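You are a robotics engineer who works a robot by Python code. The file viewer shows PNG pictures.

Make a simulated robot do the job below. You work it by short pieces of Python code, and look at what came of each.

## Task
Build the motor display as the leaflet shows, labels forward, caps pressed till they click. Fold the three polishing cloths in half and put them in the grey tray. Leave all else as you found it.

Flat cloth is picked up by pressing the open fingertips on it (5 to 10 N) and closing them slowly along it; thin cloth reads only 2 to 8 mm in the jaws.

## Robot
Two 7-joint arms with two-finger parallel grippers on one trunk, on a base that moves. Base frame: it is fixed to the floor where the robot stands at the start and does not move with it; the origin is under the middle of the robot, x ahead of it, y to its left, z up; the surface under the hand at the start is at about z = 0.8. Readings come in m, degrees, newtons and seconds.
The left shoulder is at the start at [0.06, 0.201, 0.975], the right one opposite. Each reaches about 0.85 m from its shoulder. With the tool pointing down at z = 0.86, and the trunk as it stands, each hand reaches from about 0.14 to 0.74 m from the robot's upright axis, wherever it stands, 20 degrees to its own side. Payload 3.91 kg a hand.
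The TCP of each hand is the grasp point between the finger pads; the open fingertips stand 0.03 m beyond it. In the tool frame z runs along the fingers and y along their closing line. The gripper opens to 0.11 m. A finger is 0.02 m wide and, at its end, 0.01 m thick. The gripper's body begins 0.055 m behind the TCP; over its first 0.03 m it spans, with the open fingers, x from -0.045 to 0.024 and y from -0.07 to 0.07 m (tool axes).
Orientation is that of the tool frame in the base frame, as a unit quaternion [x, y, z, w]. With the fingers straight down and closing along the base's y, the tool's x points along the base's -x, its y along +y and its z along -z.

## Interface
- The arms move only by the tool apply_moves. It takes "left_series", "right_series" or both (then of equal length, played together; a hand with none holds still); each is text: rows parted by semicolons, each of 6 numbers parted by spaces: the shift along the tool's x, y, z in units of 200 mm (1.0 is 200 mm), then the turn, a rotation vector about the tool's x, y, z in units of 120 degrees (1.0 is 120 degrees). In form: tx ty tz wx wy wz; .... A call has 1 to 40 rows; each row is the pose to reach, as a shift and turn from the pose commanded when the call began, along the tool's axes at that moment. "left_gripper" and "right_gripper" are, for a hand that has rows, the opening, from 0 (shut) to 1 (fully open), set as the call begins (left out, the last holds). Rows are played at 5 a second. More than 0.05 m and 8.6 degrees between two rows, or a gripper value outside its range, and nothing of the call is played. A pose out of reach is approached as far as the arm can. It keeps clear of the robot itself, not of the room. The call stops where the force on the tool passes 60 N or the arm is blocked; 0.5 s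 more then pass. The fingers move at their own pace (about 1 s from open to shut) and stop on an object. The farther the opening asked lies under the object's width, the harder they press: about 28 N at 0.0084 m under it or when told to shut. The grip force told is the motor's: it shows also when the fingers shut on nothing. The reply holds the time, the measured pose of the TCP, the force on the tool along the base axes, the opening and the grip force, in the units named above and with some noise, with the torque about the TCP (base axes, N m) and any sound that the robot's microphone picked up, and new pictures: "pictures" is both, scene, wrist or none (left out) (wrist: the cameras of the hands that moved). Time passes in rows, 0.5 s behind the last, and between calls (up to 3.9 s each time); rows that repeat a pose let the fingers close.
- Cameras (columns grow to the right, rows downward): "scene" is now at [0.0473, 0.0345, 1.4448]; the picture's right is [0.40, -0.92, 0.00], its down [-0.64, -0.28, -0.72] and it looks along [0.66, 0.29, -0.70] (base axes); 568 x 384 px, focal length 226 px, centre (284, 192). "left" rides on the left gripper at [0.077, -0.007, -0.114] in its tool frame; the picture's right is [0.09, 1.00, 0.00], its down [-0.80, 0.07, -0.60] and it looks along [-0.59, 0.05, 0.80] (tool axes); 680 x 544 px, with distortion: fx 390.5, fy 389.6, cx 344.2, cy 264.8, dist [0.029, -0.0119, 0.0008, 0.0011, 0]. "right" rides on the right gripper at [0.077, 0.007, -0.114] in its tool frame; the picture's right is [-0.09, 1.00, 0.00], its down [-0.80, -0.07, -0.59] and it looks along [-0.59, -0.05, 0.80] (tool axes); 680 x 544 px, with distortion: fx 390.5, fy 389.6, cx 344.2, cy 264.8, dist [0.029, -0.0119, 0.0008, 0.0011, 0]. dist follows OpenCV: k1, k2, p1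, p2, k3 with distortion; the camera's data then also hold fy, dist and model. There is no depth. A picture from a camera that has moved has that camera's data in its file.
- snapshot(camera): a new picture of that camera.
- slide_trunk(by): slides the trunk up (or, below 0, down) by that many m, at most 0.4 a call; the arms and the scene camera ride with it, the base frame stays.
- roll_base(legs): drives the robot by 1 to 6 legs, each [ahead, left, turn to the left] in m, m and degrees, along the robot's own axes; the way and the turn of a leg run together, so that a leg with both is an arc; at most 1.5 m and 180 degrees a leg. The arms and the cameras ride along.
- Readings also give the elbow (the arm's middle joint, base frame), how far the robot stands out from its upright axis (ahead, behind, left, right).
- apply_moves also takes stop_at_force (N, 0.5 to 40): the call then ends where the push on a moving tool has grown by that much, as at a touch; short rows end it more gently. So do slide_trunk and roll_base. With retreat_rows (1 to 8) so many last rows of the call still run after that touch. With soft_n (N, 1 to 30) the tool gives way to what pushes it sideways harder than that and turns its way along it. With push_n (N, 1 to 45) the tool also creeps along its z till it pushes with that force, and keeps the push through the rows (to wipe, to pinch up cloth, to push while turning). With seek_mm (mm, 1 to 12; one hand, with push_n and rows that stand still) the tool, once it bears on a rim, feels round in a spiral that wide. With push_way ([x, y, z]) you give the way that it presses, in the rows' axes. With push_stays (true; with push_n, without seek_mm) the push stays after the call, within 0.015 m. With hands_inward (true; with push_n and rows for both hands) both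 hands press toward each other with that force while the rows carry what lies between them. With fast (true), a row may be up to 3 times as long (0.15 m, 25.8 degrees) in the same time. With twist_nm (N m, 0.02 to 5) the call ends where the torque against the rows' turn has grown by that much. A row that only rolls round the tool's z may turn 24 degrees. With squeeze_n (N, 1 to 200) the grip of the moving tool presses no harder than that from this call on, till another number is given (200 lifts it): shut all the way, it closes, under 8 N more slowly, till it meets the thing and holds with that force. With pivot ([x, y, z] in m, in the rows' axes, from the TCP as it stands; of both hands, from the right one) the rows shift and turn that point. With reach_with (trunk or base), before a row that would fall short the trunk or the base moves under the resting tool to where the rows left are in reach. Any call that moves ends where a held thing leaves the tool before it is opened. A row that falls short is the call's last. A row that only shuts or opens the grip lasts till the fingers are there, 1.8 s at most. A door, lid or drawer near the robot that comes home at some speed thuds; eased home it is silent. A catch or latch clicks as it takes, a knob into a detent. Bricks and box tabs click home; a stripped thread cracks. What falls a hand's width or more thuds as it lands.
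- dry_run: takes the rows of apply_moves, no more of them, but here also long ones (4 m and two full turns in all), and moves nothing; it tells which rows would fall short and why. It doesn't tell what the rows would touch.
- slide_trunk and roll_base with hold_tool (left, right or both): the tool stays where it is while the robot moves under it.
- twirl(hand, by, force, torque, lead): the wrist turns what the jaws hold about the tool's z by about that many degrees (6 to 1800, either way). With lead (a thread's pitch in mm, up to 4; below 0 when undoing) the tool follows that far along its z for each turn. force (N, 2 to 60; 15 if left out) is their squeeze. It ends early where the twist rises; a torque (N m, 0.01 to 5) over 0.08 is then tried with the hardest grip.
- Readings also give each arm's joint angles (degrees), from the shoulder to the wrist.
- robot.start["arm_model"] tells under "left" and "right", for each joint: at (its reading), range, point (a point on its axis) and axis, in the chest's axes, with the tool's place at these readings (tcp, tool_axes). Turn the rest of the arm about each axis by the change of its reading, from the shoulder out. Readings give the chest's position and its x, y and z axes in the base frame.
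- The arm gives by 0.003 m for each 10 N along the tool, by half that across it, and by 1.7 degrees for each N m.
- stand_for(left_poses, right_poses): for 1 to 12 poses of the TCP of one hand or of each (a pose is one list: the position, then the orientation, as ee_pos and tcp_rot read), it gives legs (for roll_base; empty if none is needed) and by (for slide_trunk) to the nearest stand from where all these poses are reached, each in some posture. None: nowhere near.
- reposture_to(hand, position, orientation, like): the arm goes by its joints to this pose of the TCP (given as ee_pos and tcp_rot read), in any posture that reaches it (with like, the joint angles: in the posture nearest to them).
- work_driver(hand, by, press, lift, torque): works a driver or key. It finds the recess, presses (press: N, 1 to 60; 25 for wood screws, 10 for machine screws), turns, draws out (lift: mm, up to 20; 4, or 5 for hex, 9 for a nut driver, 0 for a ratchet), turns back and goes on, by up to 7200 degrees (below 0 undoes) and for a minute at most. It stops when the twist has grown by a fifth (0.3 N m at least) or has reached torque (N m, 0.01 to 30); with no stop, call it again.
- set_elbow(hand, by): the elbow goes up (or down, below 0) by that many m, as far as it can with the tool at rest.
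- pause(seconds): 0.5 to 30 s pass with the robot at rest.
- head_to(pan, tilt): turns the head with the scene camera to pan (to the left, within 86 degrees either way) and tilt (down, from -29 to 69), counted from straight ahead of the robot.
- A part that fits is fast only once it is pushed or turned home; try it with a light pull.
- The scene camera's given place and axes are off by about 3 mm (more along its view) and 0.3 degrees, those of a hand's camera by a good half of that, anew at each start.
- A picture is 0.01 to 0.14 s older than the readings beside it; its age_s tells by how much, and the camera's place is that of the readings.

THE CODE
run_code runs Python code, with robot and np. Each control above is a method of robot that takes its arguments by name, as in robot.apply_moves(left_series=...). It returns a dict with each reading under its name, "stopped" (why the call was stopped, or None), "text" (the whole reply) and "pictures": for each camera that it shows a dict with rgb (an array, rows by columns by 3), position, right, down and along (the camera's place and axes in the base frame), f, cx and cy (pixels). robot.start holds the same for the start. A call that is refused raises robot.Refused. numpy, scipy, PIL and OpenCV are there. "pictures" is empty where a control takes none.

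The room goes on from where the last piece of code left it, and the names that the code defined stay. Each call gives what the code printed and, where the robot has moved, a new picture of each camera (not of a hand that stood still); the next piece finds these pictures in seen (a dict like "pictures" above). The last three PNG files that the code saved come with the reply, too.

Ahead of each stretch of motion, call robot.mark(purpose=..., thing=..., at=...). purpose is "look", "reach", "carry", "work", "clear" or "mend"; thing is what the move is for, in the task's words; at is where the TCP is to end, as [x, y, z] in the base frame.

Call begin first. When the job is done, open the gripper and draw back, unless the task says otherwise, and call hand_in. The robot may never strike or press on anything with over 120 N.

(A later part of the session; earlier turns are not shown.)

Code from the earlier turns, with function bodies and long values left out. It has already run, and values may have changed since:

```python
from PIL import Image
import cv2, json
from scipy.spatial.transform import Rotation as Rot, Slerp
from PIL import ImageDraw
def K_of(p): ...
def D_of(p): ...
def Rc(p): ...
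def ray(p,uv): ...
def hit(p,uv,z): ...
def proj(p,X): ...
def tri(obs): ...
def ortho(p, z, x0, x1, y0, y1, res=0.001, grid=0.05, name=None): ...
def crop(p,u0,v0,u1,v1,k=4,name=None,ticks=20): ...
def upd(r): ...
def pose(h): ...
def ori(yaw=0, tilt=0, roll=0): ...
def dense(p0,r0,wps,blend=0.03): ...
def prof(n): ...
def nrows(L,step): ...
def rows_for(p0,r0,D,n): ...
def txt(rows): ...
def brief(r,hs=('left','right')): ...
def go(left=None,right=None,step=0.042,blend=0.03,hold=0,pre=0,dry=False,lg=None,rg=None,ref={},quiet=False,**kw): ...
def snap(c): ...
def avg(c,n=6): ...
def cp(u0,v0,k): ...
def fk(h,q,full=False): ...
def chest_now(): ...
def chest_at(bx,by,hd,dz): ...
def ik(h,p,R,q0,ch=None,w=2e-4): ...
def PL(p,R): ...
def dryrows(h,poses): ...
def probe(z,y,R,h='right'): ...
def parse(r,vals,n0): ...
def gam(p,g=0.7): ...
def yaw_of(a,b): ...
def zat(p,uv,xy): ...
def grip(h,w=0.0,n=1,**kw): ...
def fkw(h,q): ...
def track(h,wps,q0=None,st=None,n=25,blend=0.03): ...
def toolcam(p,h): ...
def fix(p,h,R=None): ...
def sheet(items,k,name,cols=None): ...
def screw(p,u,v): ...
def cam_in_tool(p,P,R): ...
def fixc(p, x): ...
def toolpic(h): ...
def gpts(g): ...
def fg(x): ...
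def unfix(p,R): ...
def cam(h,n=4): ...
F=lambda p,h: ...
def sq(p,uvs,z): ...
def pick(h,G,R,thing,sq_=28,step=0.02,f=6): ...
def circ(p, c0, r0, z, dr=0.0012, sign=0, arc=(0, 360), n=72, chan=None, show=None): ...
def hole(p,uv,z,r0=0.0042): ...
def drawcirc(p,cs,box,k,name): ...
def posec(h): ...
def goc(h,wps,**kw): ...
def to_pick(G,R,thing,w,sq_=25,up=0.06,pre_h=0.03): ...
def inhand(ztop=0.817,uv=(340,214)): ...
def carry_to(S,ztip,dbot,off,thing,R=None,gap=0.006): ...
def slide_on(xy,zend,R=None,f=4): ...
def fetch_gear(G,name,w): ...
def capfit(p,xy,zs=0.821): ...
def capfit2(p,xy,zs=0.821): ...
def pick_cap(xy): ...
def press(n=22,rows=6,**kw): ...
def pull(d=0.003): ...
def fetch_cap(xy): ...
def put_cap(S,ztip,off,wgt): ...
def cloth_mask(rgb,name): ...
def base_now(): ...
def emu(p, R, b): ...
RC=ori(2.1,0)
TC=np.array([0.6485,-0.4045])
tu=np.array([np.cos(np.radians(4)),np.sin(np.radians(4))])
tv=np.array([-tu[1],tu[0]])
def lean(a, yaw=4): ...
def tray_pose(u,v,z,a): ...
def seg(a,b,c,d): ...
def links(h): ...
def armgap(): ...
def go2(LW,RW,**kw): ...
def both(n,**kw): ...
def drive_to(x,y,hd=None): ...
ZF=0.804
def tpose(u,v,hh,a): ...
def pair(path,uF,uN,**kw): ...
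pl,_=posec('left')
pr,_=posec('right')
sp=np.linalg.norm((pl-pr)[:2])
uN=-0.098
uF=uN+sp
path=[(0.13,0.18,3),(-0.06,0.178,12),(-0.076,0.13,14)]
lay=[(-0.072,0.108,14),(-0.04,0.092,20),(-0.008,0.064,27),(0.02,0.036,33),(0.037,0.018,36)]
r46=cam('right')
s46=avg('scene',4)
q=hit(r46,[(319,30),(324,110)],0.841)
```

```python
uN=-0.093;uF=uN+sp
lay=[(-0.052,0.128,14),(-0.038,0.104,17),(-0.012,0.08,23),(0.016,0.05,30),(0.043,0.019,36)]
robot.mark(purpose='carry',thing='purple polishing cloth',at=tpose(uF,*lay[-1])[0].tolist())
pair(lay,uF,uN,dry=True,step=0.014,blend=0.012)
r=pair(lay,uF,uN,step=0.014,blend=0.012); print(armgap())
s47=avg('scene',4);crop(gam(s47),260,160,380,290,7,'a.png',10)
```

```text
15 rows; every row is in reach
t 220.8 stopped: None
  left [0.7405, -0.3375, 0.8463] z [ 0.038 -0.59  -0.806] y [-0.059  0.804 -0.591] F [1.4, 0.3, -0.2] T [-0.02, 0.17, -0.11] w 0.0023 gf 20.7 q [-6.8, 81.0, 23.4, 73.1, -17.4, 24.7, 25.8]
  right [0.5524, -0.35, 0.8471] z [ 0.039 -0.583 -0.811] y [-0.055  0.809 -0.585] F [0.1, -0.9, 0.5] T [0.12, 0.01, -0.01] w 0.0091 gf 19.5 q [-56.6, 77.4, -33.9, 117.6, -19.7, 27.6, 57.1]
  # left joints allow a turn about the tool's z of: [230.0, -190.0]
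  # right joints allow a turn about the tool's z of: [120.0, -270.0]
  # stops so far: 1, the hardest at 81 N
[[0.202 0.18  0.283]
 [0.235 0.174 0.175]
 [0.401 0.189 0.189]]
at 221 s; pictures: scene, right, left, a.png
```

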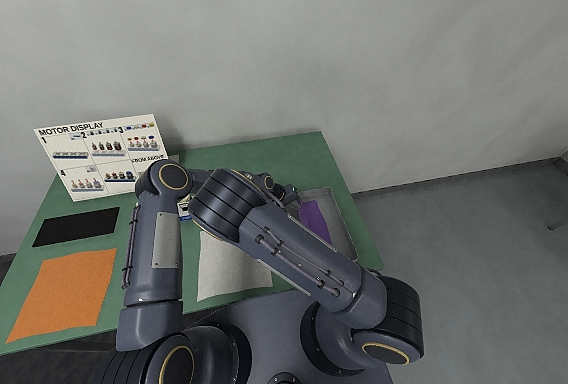

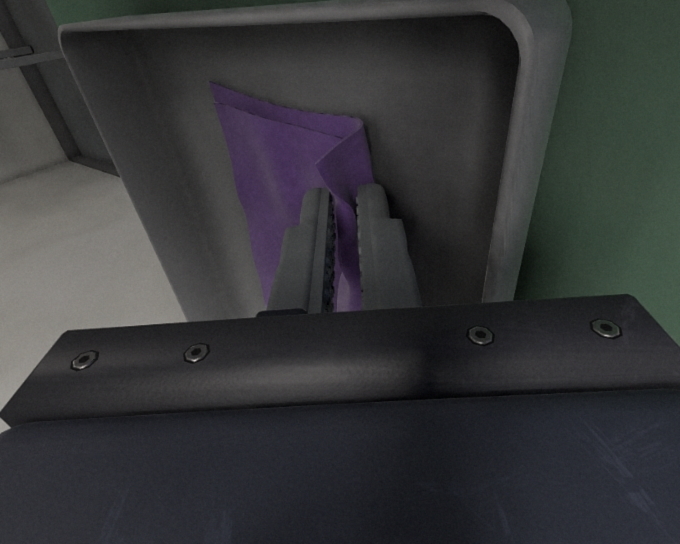

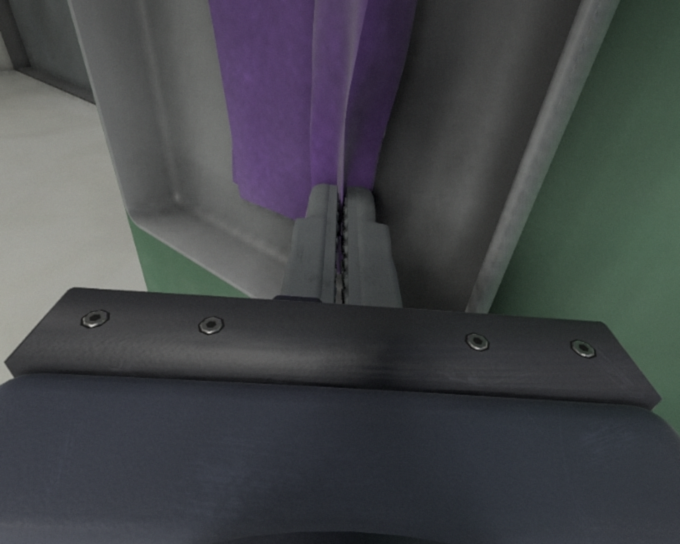

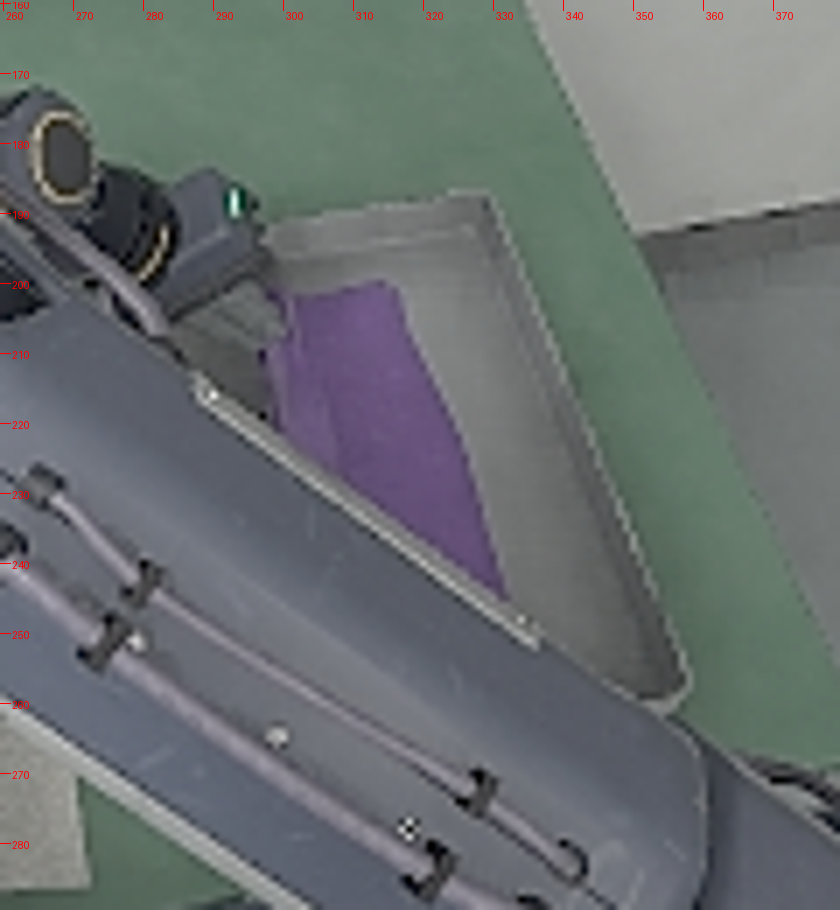

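```python
r47=cam('right');l47=cam('left')
def tortho(p,z,name=None,res=0.0004):
    us=np.arange(0.18,-0.18,-res);vs=np.arange(0.14,-0.14,-res); U,V=np.meshgrid(us,vs,indexing='ij')
    X=TC+U.ravel()[:,None]*tu+V.ravel()[:,None]*tv
    uv=proj(p,np.c_[X,np.full(len(X),z)]).astype(np.float32)
    im=Image.fromarray(cv2.remap(p['rgb'],uv[:,0].reshape(U.shape),uv[:,1].reshape(U.shape),cv2.INTER_CUBIC)); d=ImageDraw.Draw(im,'RGBA')
    for u in np.arange(-0.16,0.17,0.02): y=(0.18-u)/res; d.line([(0,y),(im.width,y)],fill=(0,255,255,50)); d.text((2,y),'%.2f'%u,fill='yellow')
    for v in np.arange(-0.12,0.13,0.02): x=(0.14-v)/res; d.line([(x,0),(x,im.height)],fill=(0,255,255,50)); d.text((x+2,2),'%.2f'%v,fill='yellow')
    if name: im.save(name)
    return im
Image.fromarray(np.hstack([np.array(tortho(gam(p),0.807)) for p in (r47,l47)])).save('a.png')
crop(gam(r47,0.55),190,60,440,320,4,'b.png',20)
```

```text
at 221 s; pictures: a.png, b.png
```

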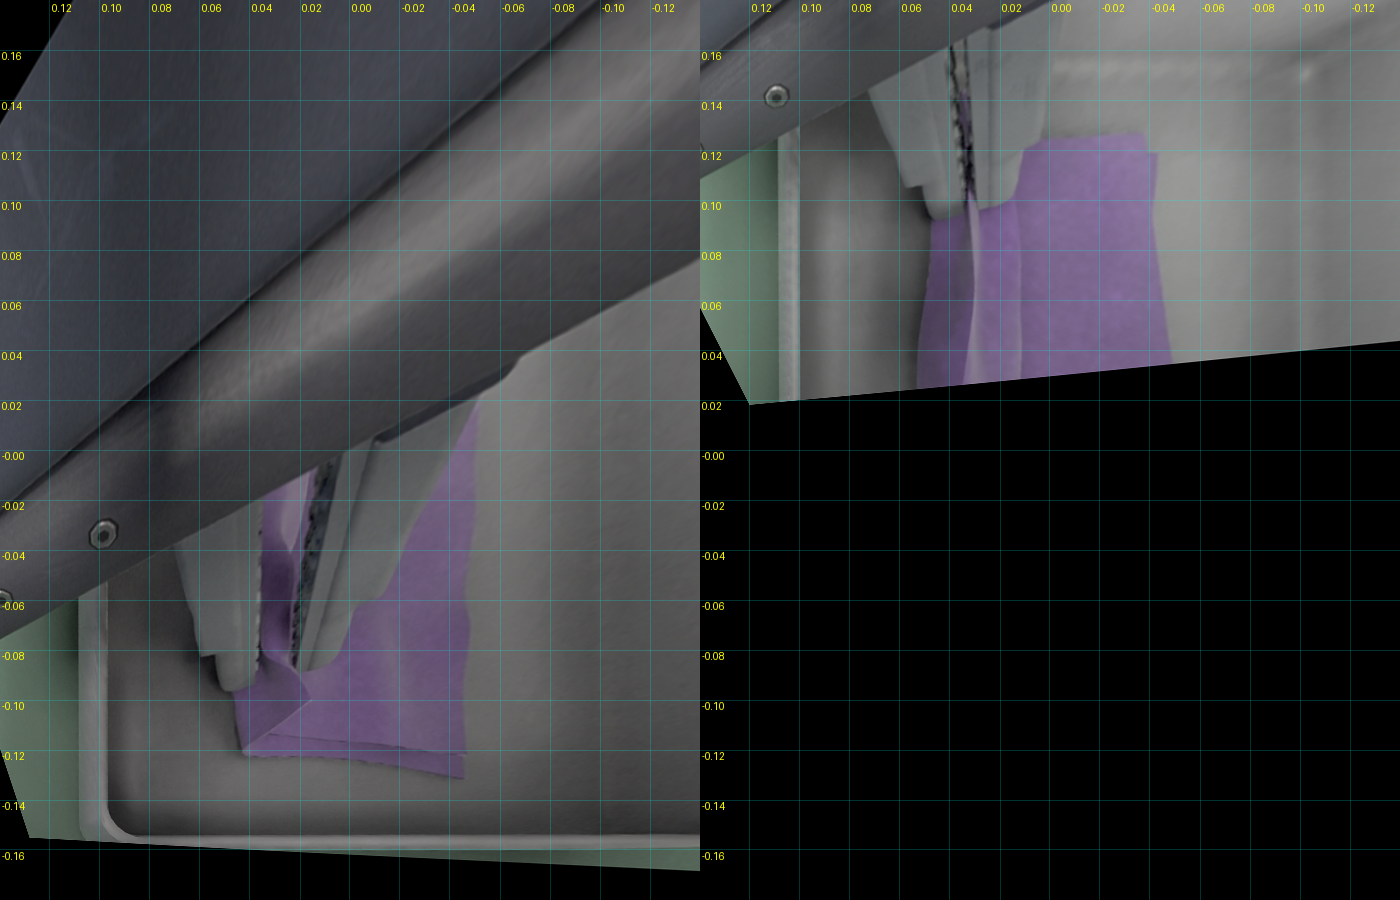

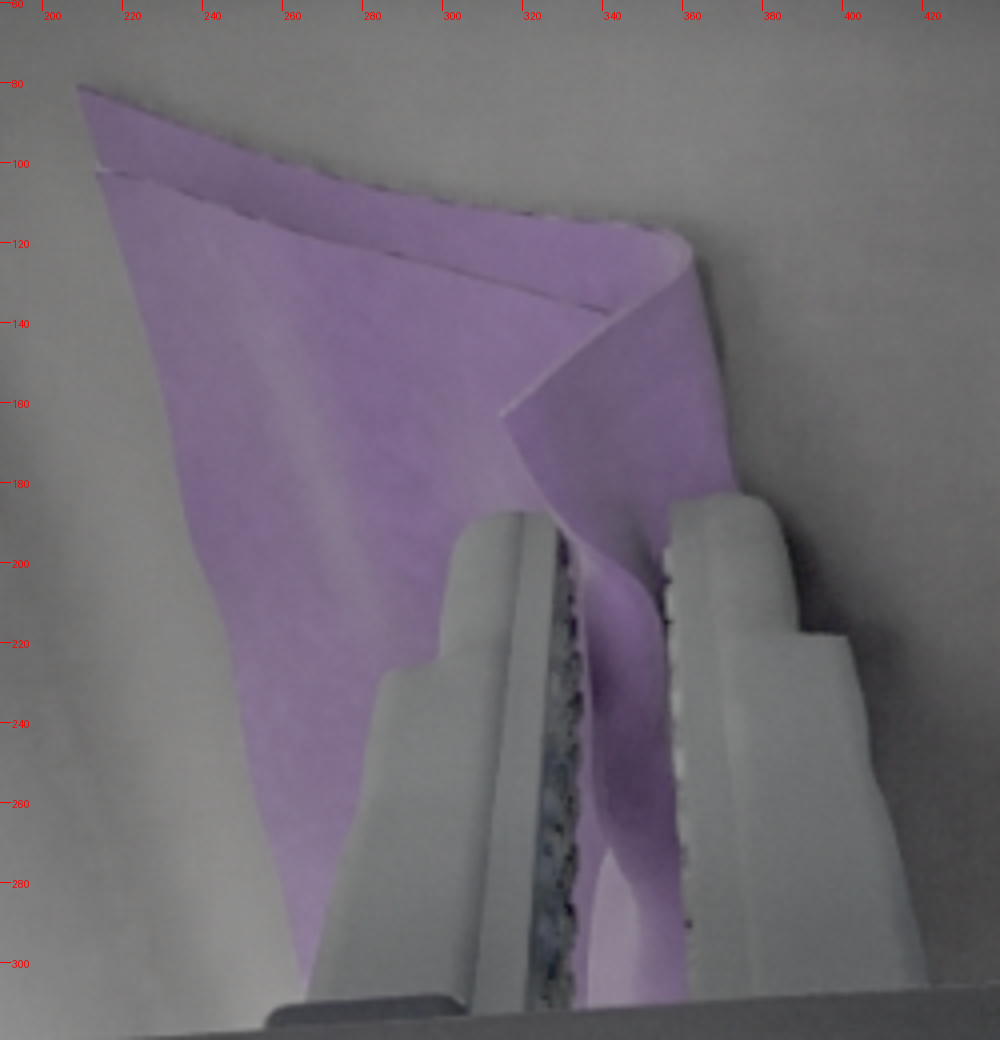

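```python
robot.mark(purpose='work',thing='purple polishing cloth',at=tpose(uF,0.058,0.027,36)[0].tolist())
r=pair([(0.058,0.027,36)],uF,uN,step=0.007,stop_at_force=6)
r48=cam('right');l48=cam('left')
Image.fromarray(np.hstack([np.array(crop(gam(p,0.55),170,0,520,320,2,ticks=20)) for p in (r48,l48)])).save('a.png')
```

```text
t 222.2 stopped: None
  left [0.7393, -0.3224, 0.8559] z [ 0.042 -0.582 -0.812] y [-0.058  0.81  -0.583] F [1.1, 0.8, -0.4] T [-0.1, 0.14, -0.09] w 0.0023 gf 21.5 q [-5.6, 78.4, 23.1, 75.8, -17.4, 24.8, 25.6]
  right [0.5501, -0.3366, 0.8545] z [ 0.039 -0.583 -0.811] y [-0.055  0.809 -0.585] F [0.3, -1.0, 0.5] T [0.12, 0.03, -0.02] w 0.0091 gf 19.8 q [-58.1, 76.1, -32.9, 116.9, -18.9, 30.3, 57.3]
  # left joints allow a turn about the tool's z of: [230.0, -190.0]
  # right joints allow a turn about the tool's z of: [120.0, -270.0]
  # stops so far: 1, the hardest at 81 N
at 222 s; pictures: scene, right, left, a.png
```

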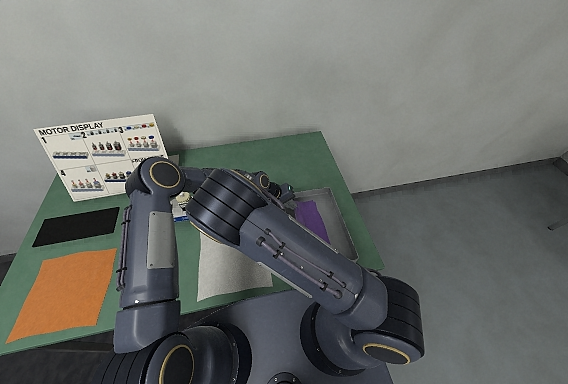

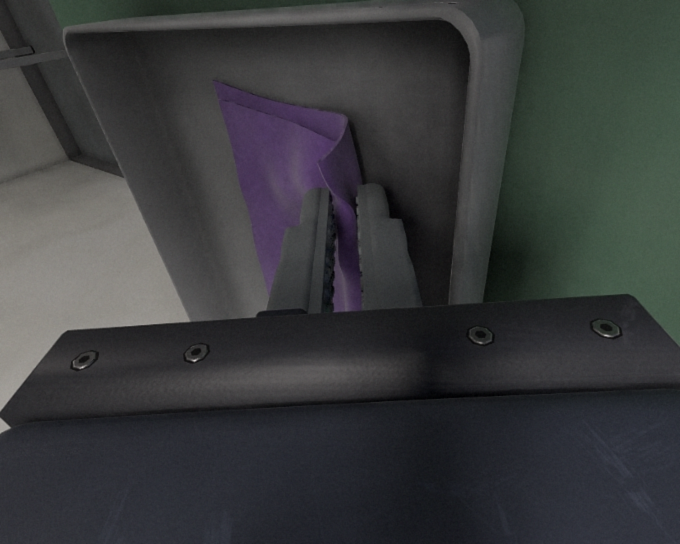

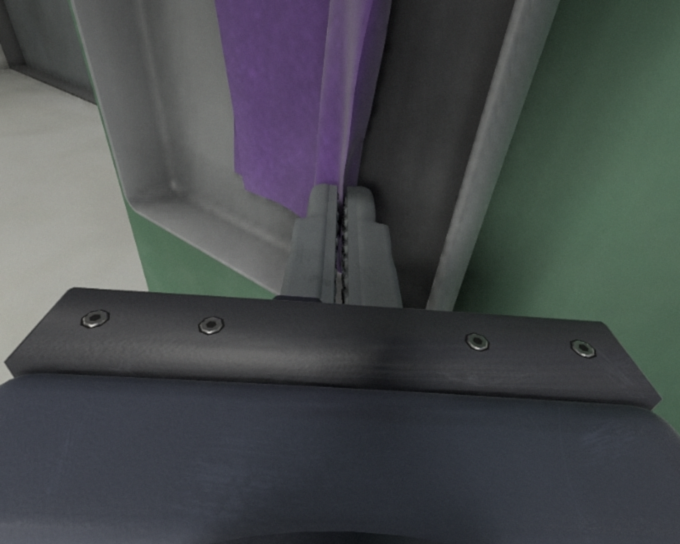

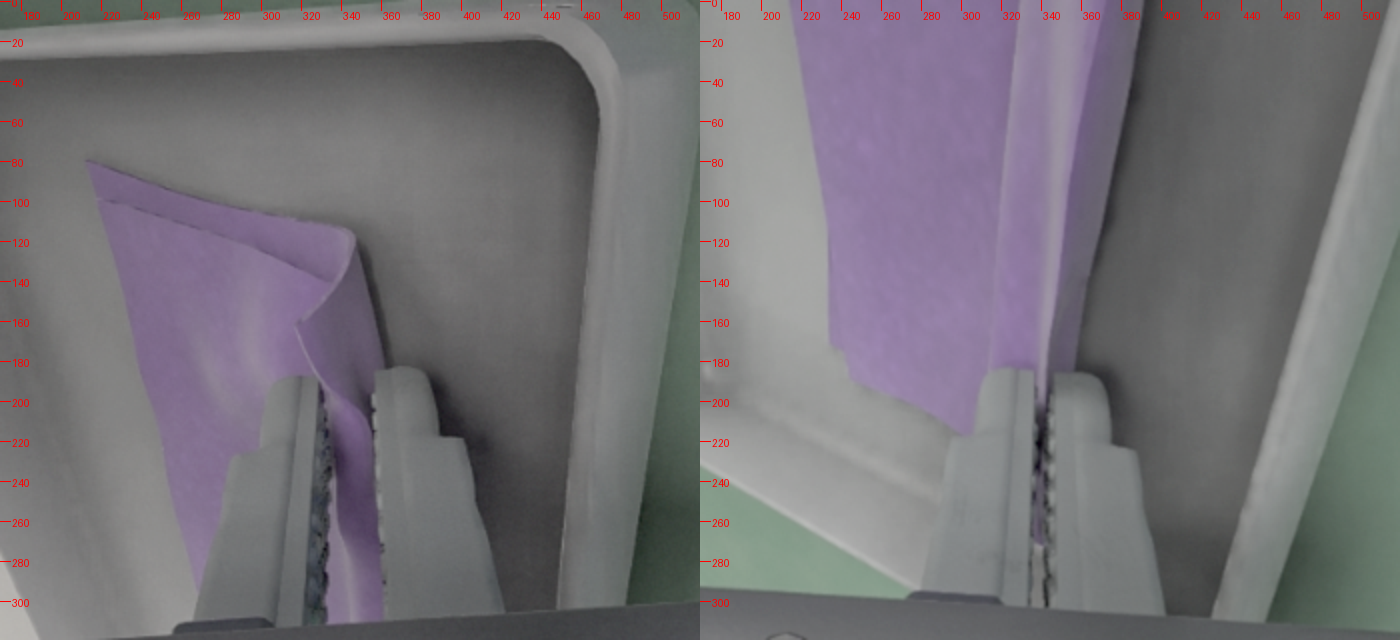

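```python
out=[(0.082,0.06,36),(0.10,0.12,20),(0.115,0.16,8)]
robot.mark(purpose='clear',thing='purple polishing cloth',at=tpose(uF,*out[-1])[0].tolist())
pair(out,uF,uN,dry=True,step=0.025,blend=0.012)
r=pair(out,uF,uN,step=0.025,blend=0.012,lg=0.02,rg=0.021,pre=3)
r49=cam('right');l49=cam('left');s49=avg('scene',4)
Image.fromarray(np.hstack([np.array(tortho(gam(p),0.807)) for p in (r49,l49)])).save('a.png')
```

```text
10 rows; every row is in reach
t 226.1 stopped: None
  left [0.7362, -0.2791, 0.9932] z [ 0.017 -0.139 -0.99 ] y [-0.069  0.988 -0.14 ] F [1.0, 0.4, -0.4] T [-0.06, 0.13, -0.02] w 0.0205 gf 0.1 q [-26.6, 60.0, 7.4, 73.1, -20.9, 54.8, 44.0]
  right [0.5473, -0.2919, 0.992] z [ 0.011 -0.141 -0.99 ] y [-0.071  0.987 -0.142] F [0.0, -0.4, -0.1] T [0.05, 0.01, 0.0] w 0.0213 gf 0.0 q [-53.7, 35.1, -28.6, 125.7, -14.9, 37.1, 40.6]
  # left joints allow a turn about the tool's z of: [240.0, -160.0]
  # right joints allow a turn about the tool's z of: [200.0, -250.0]
  # stops so far: 1, the hardest at 81 N
at 226 s; pictures: scene, right, left, a.png
```

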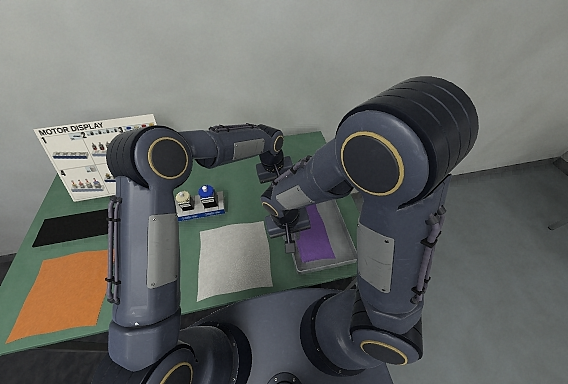

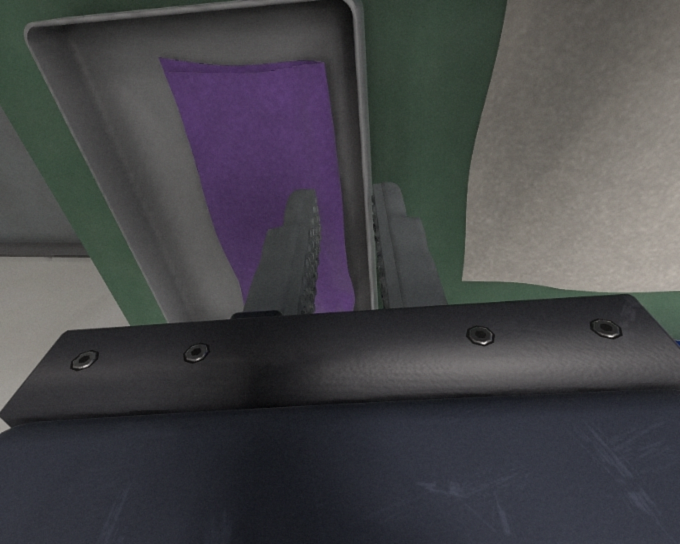

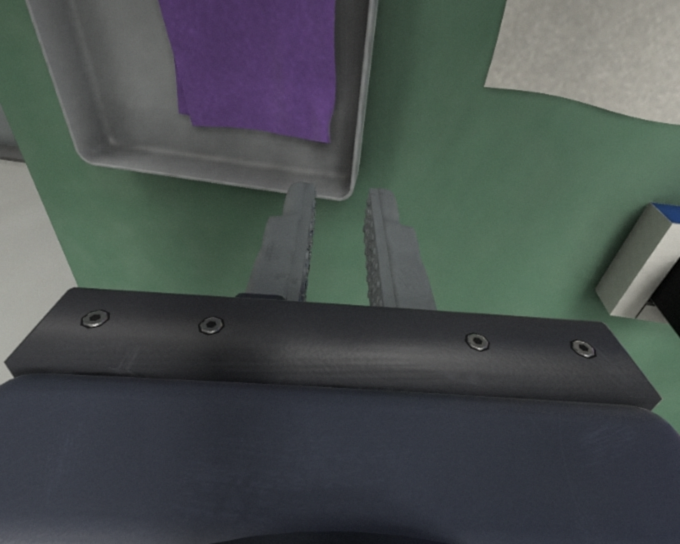

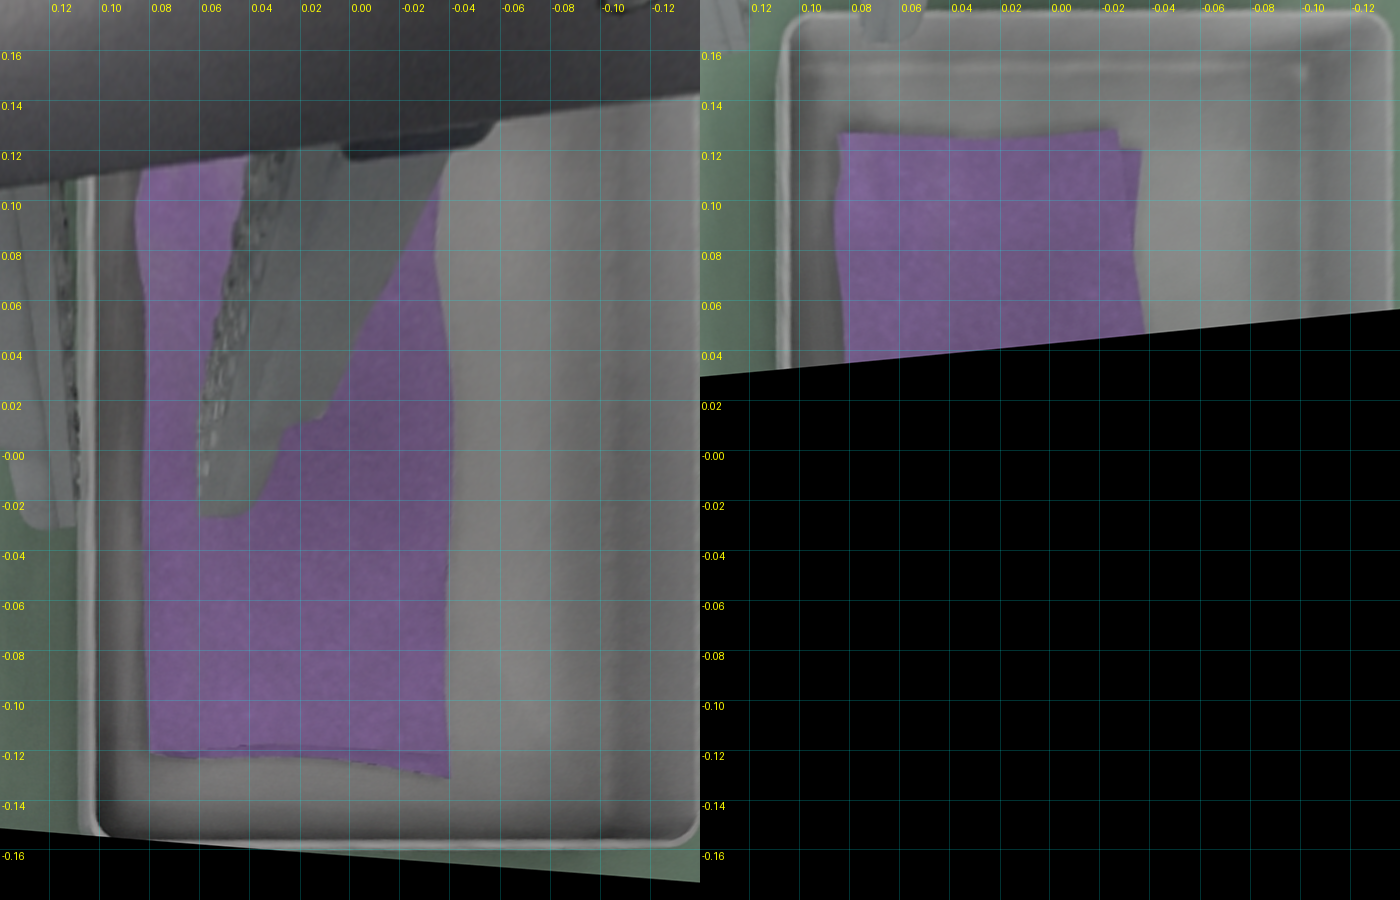

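```python
def to_cloth(N,Fq,b,name):
    robot.mark(purpose='reach',thing=name,at=[float(Fq[0]),float(Fq[1]),0.845])
    r=drive_to(*b)
    assert not r['stopped']
    LW=[(np.r_[Fq,0.90],RC),(np.r_[Fq,0.842],RC)];RW=[(np.r_[N,0.90],RC),(np.r_[N,0.842],RC)]
    d=go2(LW,RW,dry=True,step=0.035)
    assert 'every row' in d['text']
    r=go2(LW,RW,lg=0.05,rg=0.05,step=0.035); print(armgap())
    return r
Nw=np.array([0.487,-0.0945]);Fw=np.array([0.679,-0.0875])
r=to_cloth(Nw,Fw,(0.152,-0.095),'white polishing cloth')
l50=cam('left');r50=cam('right')
Image.fromarray(np.vstack([np.array(ortho(l50,0.802,0.58,0.74,-0.24,0.06,0.0003,0.01)),np.array(ortho(r50,0.802,0.42,0.56,-0.24,0.06,0.0003,0.01))])).save('a.png')
```

```text
t 227.8 stopped: None
  left [0.6692, -0.1578, 0.9931] z [ 0.015 -0.137 -0.99 ] y [-0.069  0.988 -0.138] F [0.6, 0.6, -0.3] T [-0.08, 0.08, -0.01] w 0.0205 gf 0.1 q [-26.8, 60.1, 7.4, 73.0, -20.9, 55.0, 44.0]
  right [0.4811, -0.1699, 0.9927] z [ 0.011 -0.143 -0.99 ] y [-0.071  0.987 -0.144] F [-0.2, -0.4, 0.1] T [0.03, -0.02, 0.0] w 0.0213 gf 0.1 q [-53.8, 35.0, -28.6, 125.7, -15.0, 37.2, 40.6]
  # stops so far: 1, the hardest at 81 N
[0.1538, -0.1027, 3.8] [0.1563, -0.0999, 1.1454]
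7 rows; every row is in reach
t 229.5 stopped: None
  left [0.6789, -0.087, 0.8413] z [ 0.002  0.004 -1.   ] y [-0.036  0.999  0.004] F [0.7, 0.6, 0.1] T [-0.09, 0.09, -0.01] w 0.0505 gf 0.0 q [-21.4, 74.1, -0.6, 73.0, -27.1, 43.6, 40.9]
  right [0.4871, -0.0939, 0.8415] z [ 0.    -0.002 -1.   ] y [-0.034  0.999 -0.002] F [-0.1, -0.3, 0.0] T [0.03, -0.02, 0.0] w 0.0502 gf 0.1 q [-43.1, 64.6, -17.2, 116.7, -6.0, 11.2, 41.9]
  # left joints allow a turn about the tool's z of: [230.0, -120.0]
  # right joints allow a turn about the tool's z of: [200.0, -270.0]
  # stops so far: 1, the hardest at 81 N
[[0.21  0.175 0.254]
 [0.21  0.149 0.163]
 [0.389 0.192 0.192]]
at 230 s; pictures: scene, right, left, a.png
```

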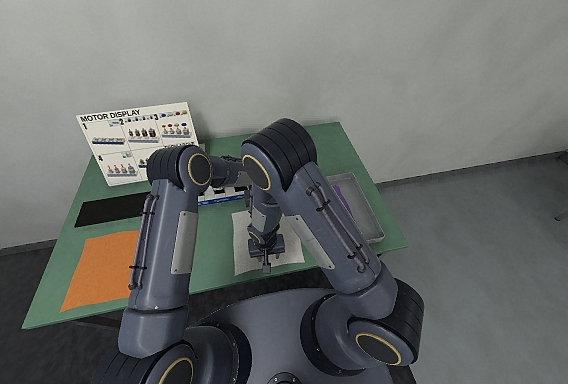

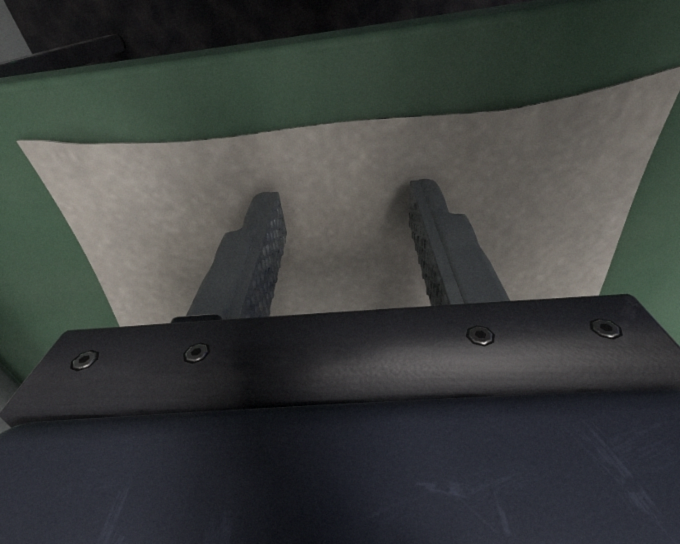

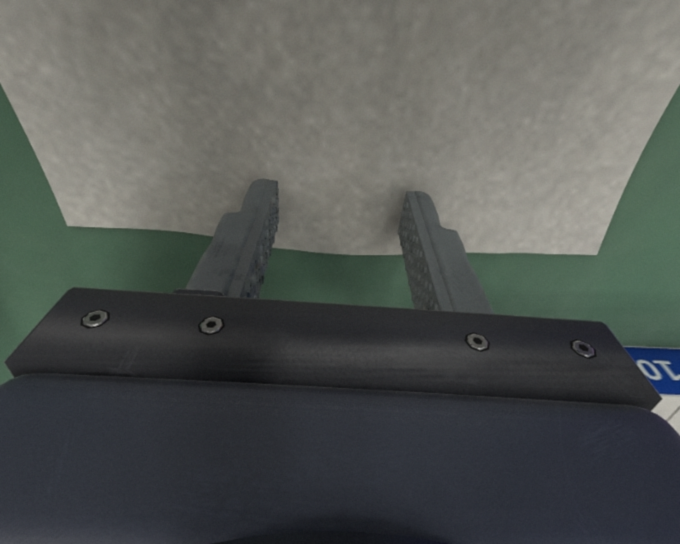

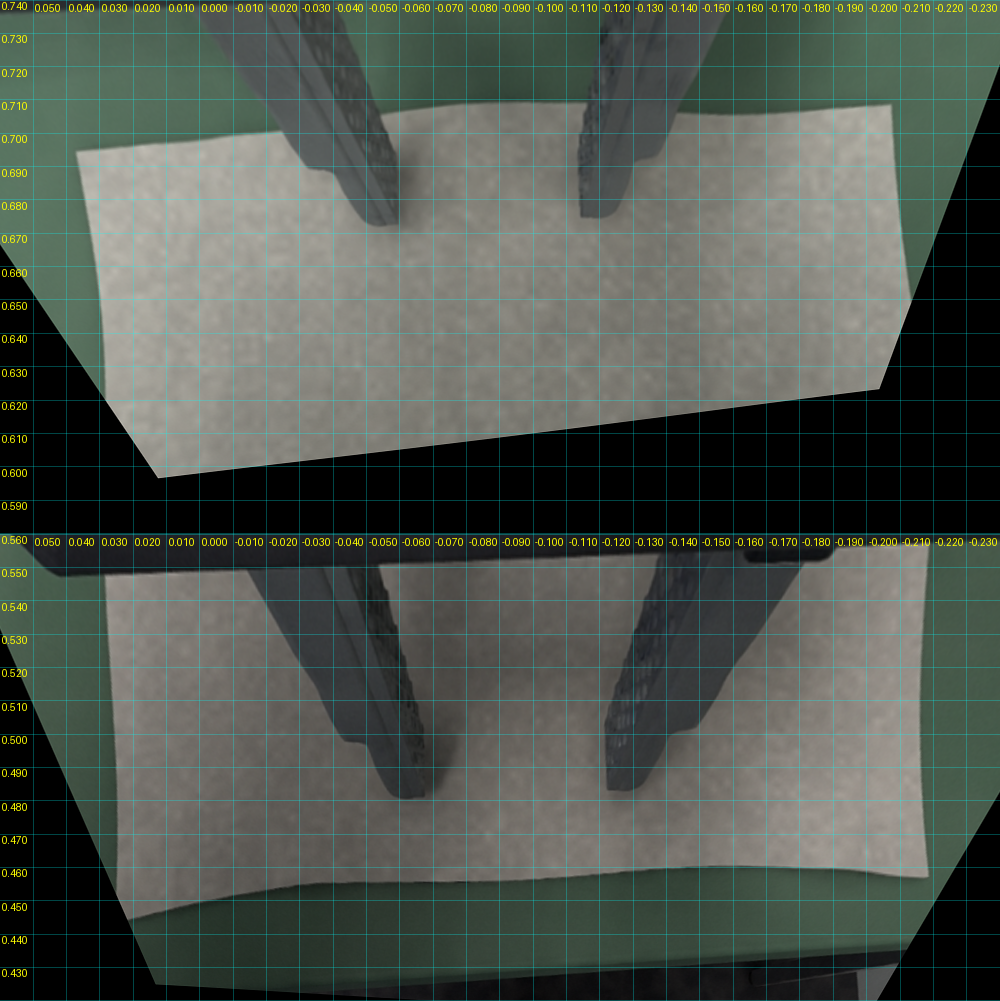

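```python
def pinch(name,at):
    robot.mark(purpose='work',thing=name,at=at)
    r=both(9,push_n=7)
    if min(r['left_wrist_force'][2],r['right_wrist_force'][2])<3.5 and max(r['left_ee_pos'][2],r['right_ee_pos'][2])>0.832:
        r=both(3,push_n=7)
    r=both(3,push_n=7,left_gripper=0.0,right_gripper=0.0,squeeze_n=7)
    a,b=cam('left'),cam('right')
    Image.fromarray(np.hstack([np.array(crop(gam(p),220,90,460,320,3,ticks=20)) for p in (a,b)])).save('a.png')
    return r
r=pinch('white polishing cloth',[0.679,-0.087,0.831])
```

```text
t 231.5 stopped: None
  left [0.6793, -0.087, 0.8314] z [ 0.004  0.002 -1.   ] y [-0.036  0.999  0.002] F [-0.3, 2.6, 7.4] T [-0.14, 0.08, -0.02] w 0.0505 gf 0.1 q [-21.2, 75.5, -0.8, 72.1, -27.2, 42.9, 40.7]
  right [0.4867, -0.0939, 0.8309] z [-0.002 -0.    -1.   ] y [-0.036  0.999  0.   ] F [-1.6, 0.3, 8.6] T [0.02, 0.08, -0.01] w 0.0502 gf 0.1 q [-42.3, 66.5, -16.9, 115.9, -6.0, 10.0, 41.7]
  # left joints allow a turn about the tool's z of: [230.0, -110.0]
  # right joints allow a turn about the tool's z of: [200.0, -270.0]
  # stops so far: 1, the hardest at 81 N
t 236.1 stopped: None
  left [0.6795, -0.0878, 0.8314] z [ 0.004  0.002 -1.   ] y [-0.038  0.999  0.002] F [-1.3, 0.8, 9.4] T [-0.04, 0.12, 0.03] w 0.0027 gf 8.4 q [-21.3, 75.5, -0.9, 72.2, -27.0, 42.8, 40.9]
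  right [0.487, -0.0939, 0.8309] z [-0.004 -0.002 -1.   ] y [-0.038  0.999 -0.002] F [0.8, -1.6, 6.3] T [-0.05, -0.01, 0.01] w 0.011 gf 6.6 q [-42.3, 66.5, -16.9, 115.8, -6.0, 10.3, 41.6]
  # left joints allow a turn about the tool's z of: [230.0, -110.0]
  # right joints allow a turn about the tool's z of: [200.0, -270.0]
  # stops so far: 1, the hardest at 81 N
at 236 s; pictures: scene, right, left, a.png
```

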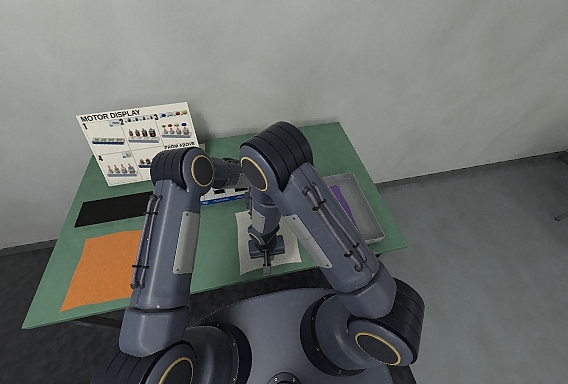

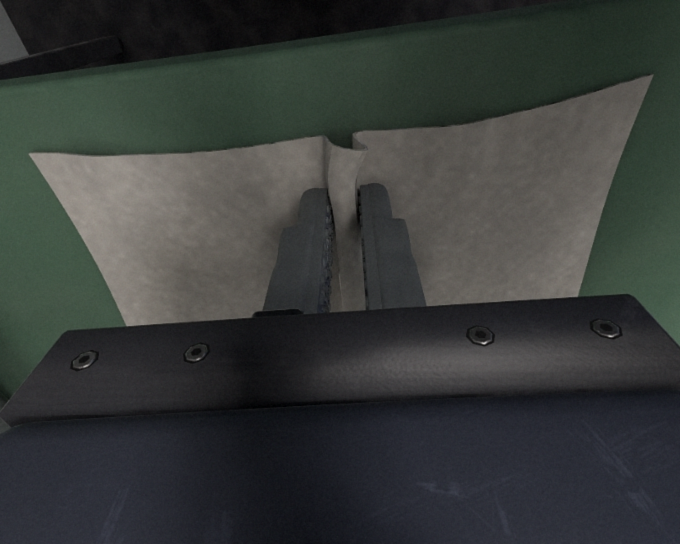

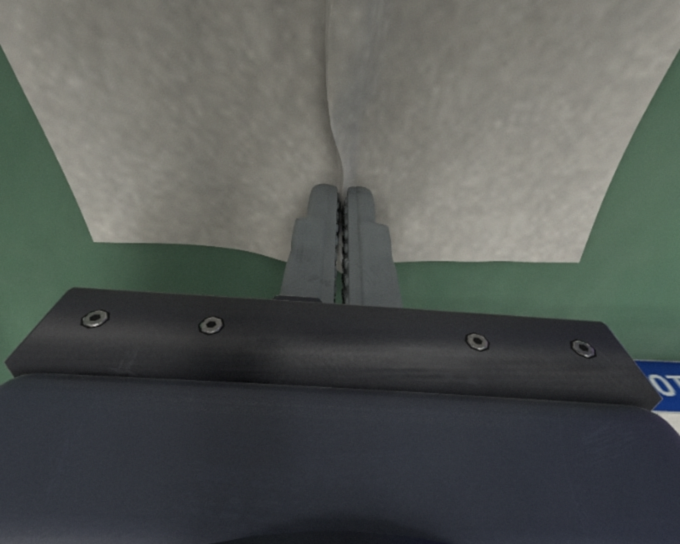

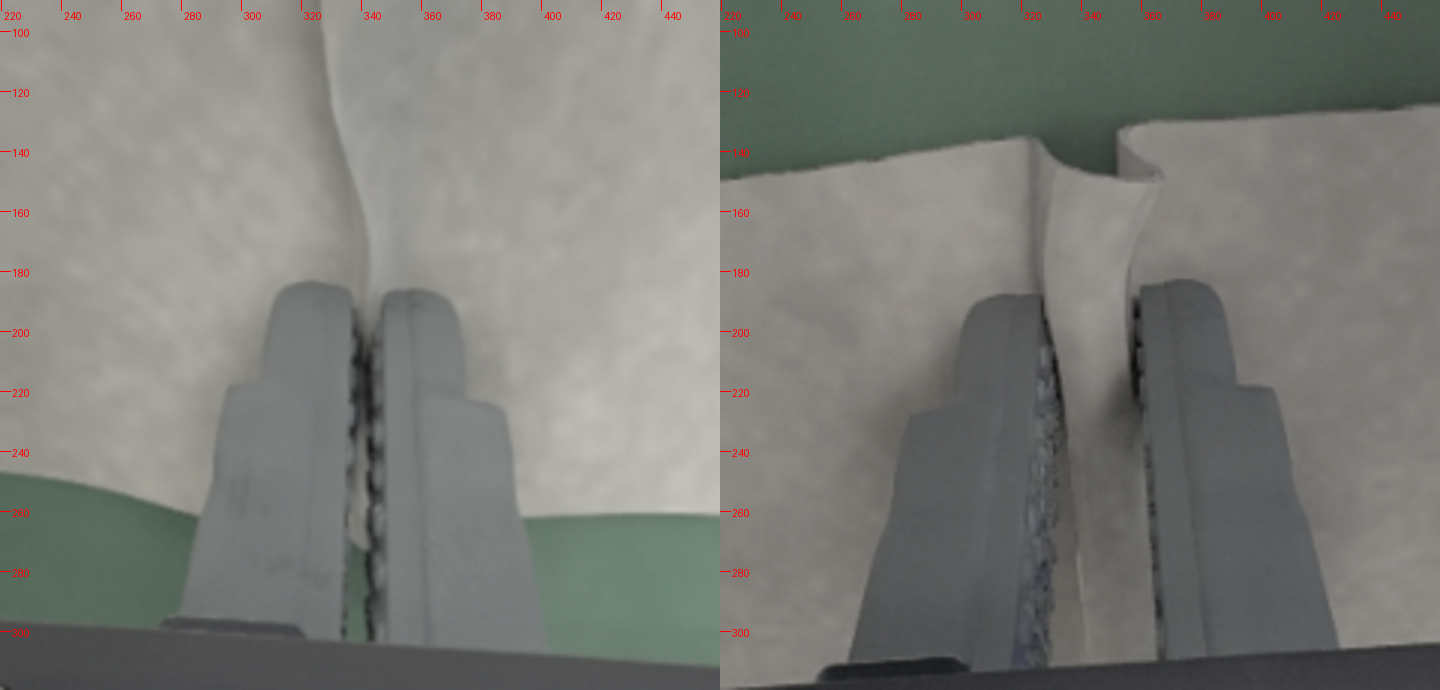

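```python
def lift(name):
    r=both(2,left_gripper=0.0,right_gripper=0.0,squeeze_n=22)
    pl,rl=posec('left');pr,rr=posec('right')
    robot.mark(purpose='work',thing=name,at=[float(pl[0]),float(pl[1]),1.005])
    LW=[(np.array([pl[0]-0.0015,pl[1],1.005]),RC)];RW=[(np.array([pr[0]+0.0015,pr[1],1.005]),RC)]
    d=go2(LW,RW,dry=True,step=0.022); assert 'every row' in d['text']
    r=go2(LW,RW,step=0.022); print(armgap()); return r
r=lift('white polishing cloth')
```

```text
t 236.8 stopped: None
  left [0.6795, -0.0877, 0.8314] z [ 0.004  0.002 -1.   ] y [-0.04   0.999  0.002] F [-1.1, 0.3, 8.6] T [-0.02, 0.09, 0.04] w 0.0023 gf 28.1 q [-21.2, 75.5, -0.9, 72.1, -27.0, 42.8, 40.9]
  right [0.4871, -0.094, 0.8309] z [-0.004 -0.002 -1.   ] y [-0.04   0.999 -0.002] F [0.3, -0.5, 7.1] T [-0.01, 0.0, 0.01] w 0.0103 gf 16.4 q [-42.2, 66.5, -16.9, 115.8, -6.1, 10.2, 41.5]
  # left joints allow a turn about the tool's z of: [230.0, -110.0]
  # right joints allow a turn about the tool's z of: [200.0, -270.0]
  # stops so far: 1, the hardest at 81 N
10 rows; every row is in reach
t 239.7 stopped: None
  left [0.6787, -0.0875, 1.0017] z [-0.006  0.002 -1.   ] y [-0.03   1.     0.002] F [0.7, 0.3, 0.0] T [-0.04, 0.11, 0.0] w 0.0023 gf 28.0 q [-25.5, 56.7, 2.1, 74.3, -22.6, 60.7, 37.8]
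  right [0.4878, -0.0952, 1.0031] z [ 0.004 -0.002 -1.   ] y [-0.03   1.    -0.002] F [0.0, -0.3, 0.0] T [0.03, -0.01, 0.0] w 0.0095 gf 21.9 q [-53.0, 37.0, -21.1, 118.6, -6.8, 37.8, 42.6]
  # left joints allow a turn about the tool's z of: [230.0, -160.0]
  # right joints allow a turn about the tool's z of: [190.0, -260.0]
  # stops so far: 1, the hardest at 81 N
[[0.334 0.214 0.219]
 [0.333 0.14  0.14 ]
 [0.429 0.193 0.192]]
at 240 s; pictures: scene, right, left
```

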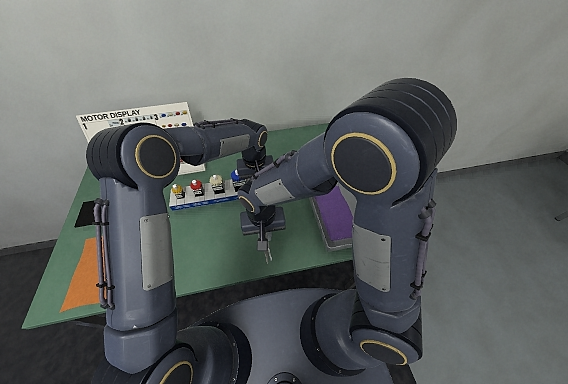

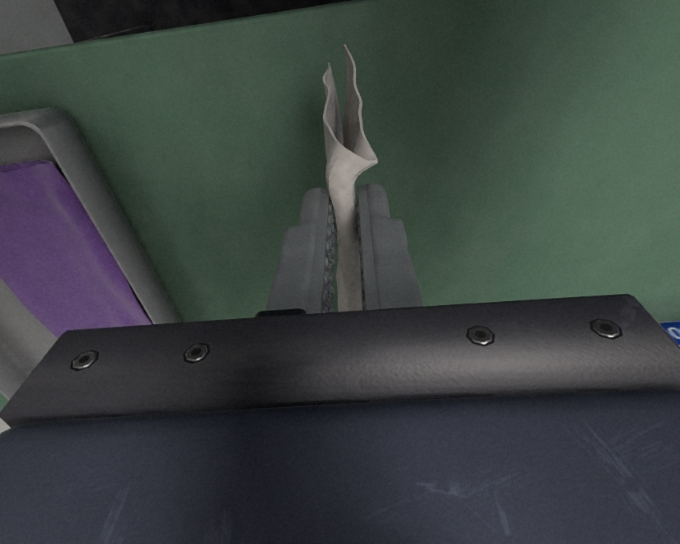

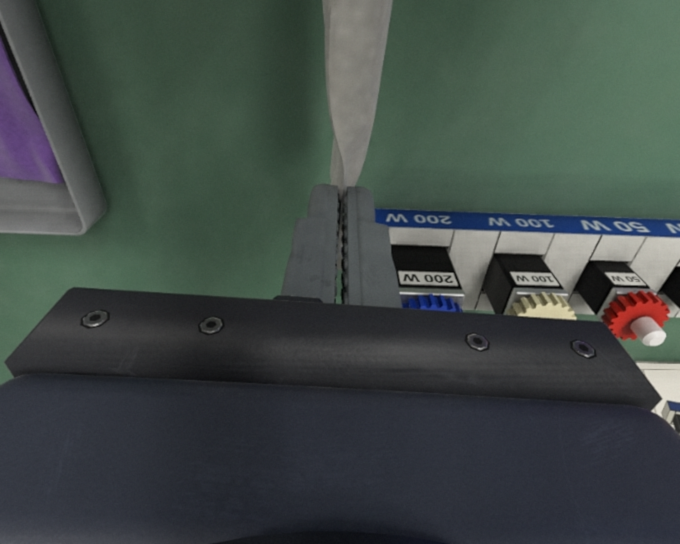

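```python
def to_tray(name,v0,h0):
    global uN,uF
    robot.mark(purpose='carry',thing=name,at=[0.745,-0.45,0.965])
    r=drive_to(0.22,-0.228); assert not r['stopped']
    pl,_=posec('left');pr,_=posec('right'); sp=np.linalg.norm((pl-pr)[:2]); print(sp)
    uN=-0.094;uF=uN+sp
    path=[(0.13,0.18,3),(v0+0.012,0.178,11),(v0,h0,13)]
    d=pair(path,uF,uN,dry=True,step=0.028,blend=0.025); assert 'every row' in d['text']
    r=pair(path,uF,uN,step=0.028,blend=0.025); print(armgap())
    a=cam('right'); crop(gam(a),240,0,460,220,5,'a.png',10); return a
r51=to_tray('white polishing cloth',-0.062,0.13)
```

```text
t 242.4 stopped: None
  left [0.7439, -0.2135, 1.0013] z [-0.006  0.004 -1.   ] y [-0.028  1.     0.004] F [0.9, 0.3, -0.2] T [-0.05, 0.12, 0.0] w 0.0023 gf 27.9 q [-25.5, 56.7, 2.1, 74.4, -22.6, 60.6, 37.9]
  right [0.5534, -0.2209, 1.0032] z [ 0.006  0.004 -1.   ] y [-0.028  1.     0.004] F [0.0, -0.2, -0.1] T [0.01, 0.0, 0.0] w 0.0095 gf 20.5 q [-52.9, 36.9, -21.0, 118.8, -6.8, 37.5, 42.5]
  # stops so far: 1, the hardest at 81 N
[0.2234, -0.2249, 3.8] [0.2222, -0.225, 1.1454]
0.1903119610051978
12 rows; every row is in reach
t 248.5 stopped: None
  left [0.7492, -0.4538, 0.9631] z [ 0.015 -0.22  -0.975] y [-0.067  0.973 -0.221] F [1.0, 0.6, -0.3] T [-0.06, 0.14, -0.04] w 0.0023 gf 28.0 q [-39.2, 83.9, 7.4, 37.6, -14.4, 63.9, 47.4]
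  right [0.5587, -0.4663, 0.9632] z [ 0.017 -0.22  -0.975] y [-0.064  0.973 -0.221] F [0.3, -0.5, 0.2] T [0.06, 0.03, -0.01] w 0.0095 gf 20.9 q [-33.7, 30.0, -41.3, 133.0, -33.6, 25.2, 27.5]
  # left joints allow a turn about the tool's z of: [230.0, -130.0]
  # right joints allow a turn about the tool's z of: [230.0, -220.0]
  # stops so far: 1, the hardest at 81 N
[[0.294 0.233 0.247]
 [0.292 0.152 0.152]
 [0.402 0.192 0.192]]
at 249 s; pictures: scene, right, left, a.png
```

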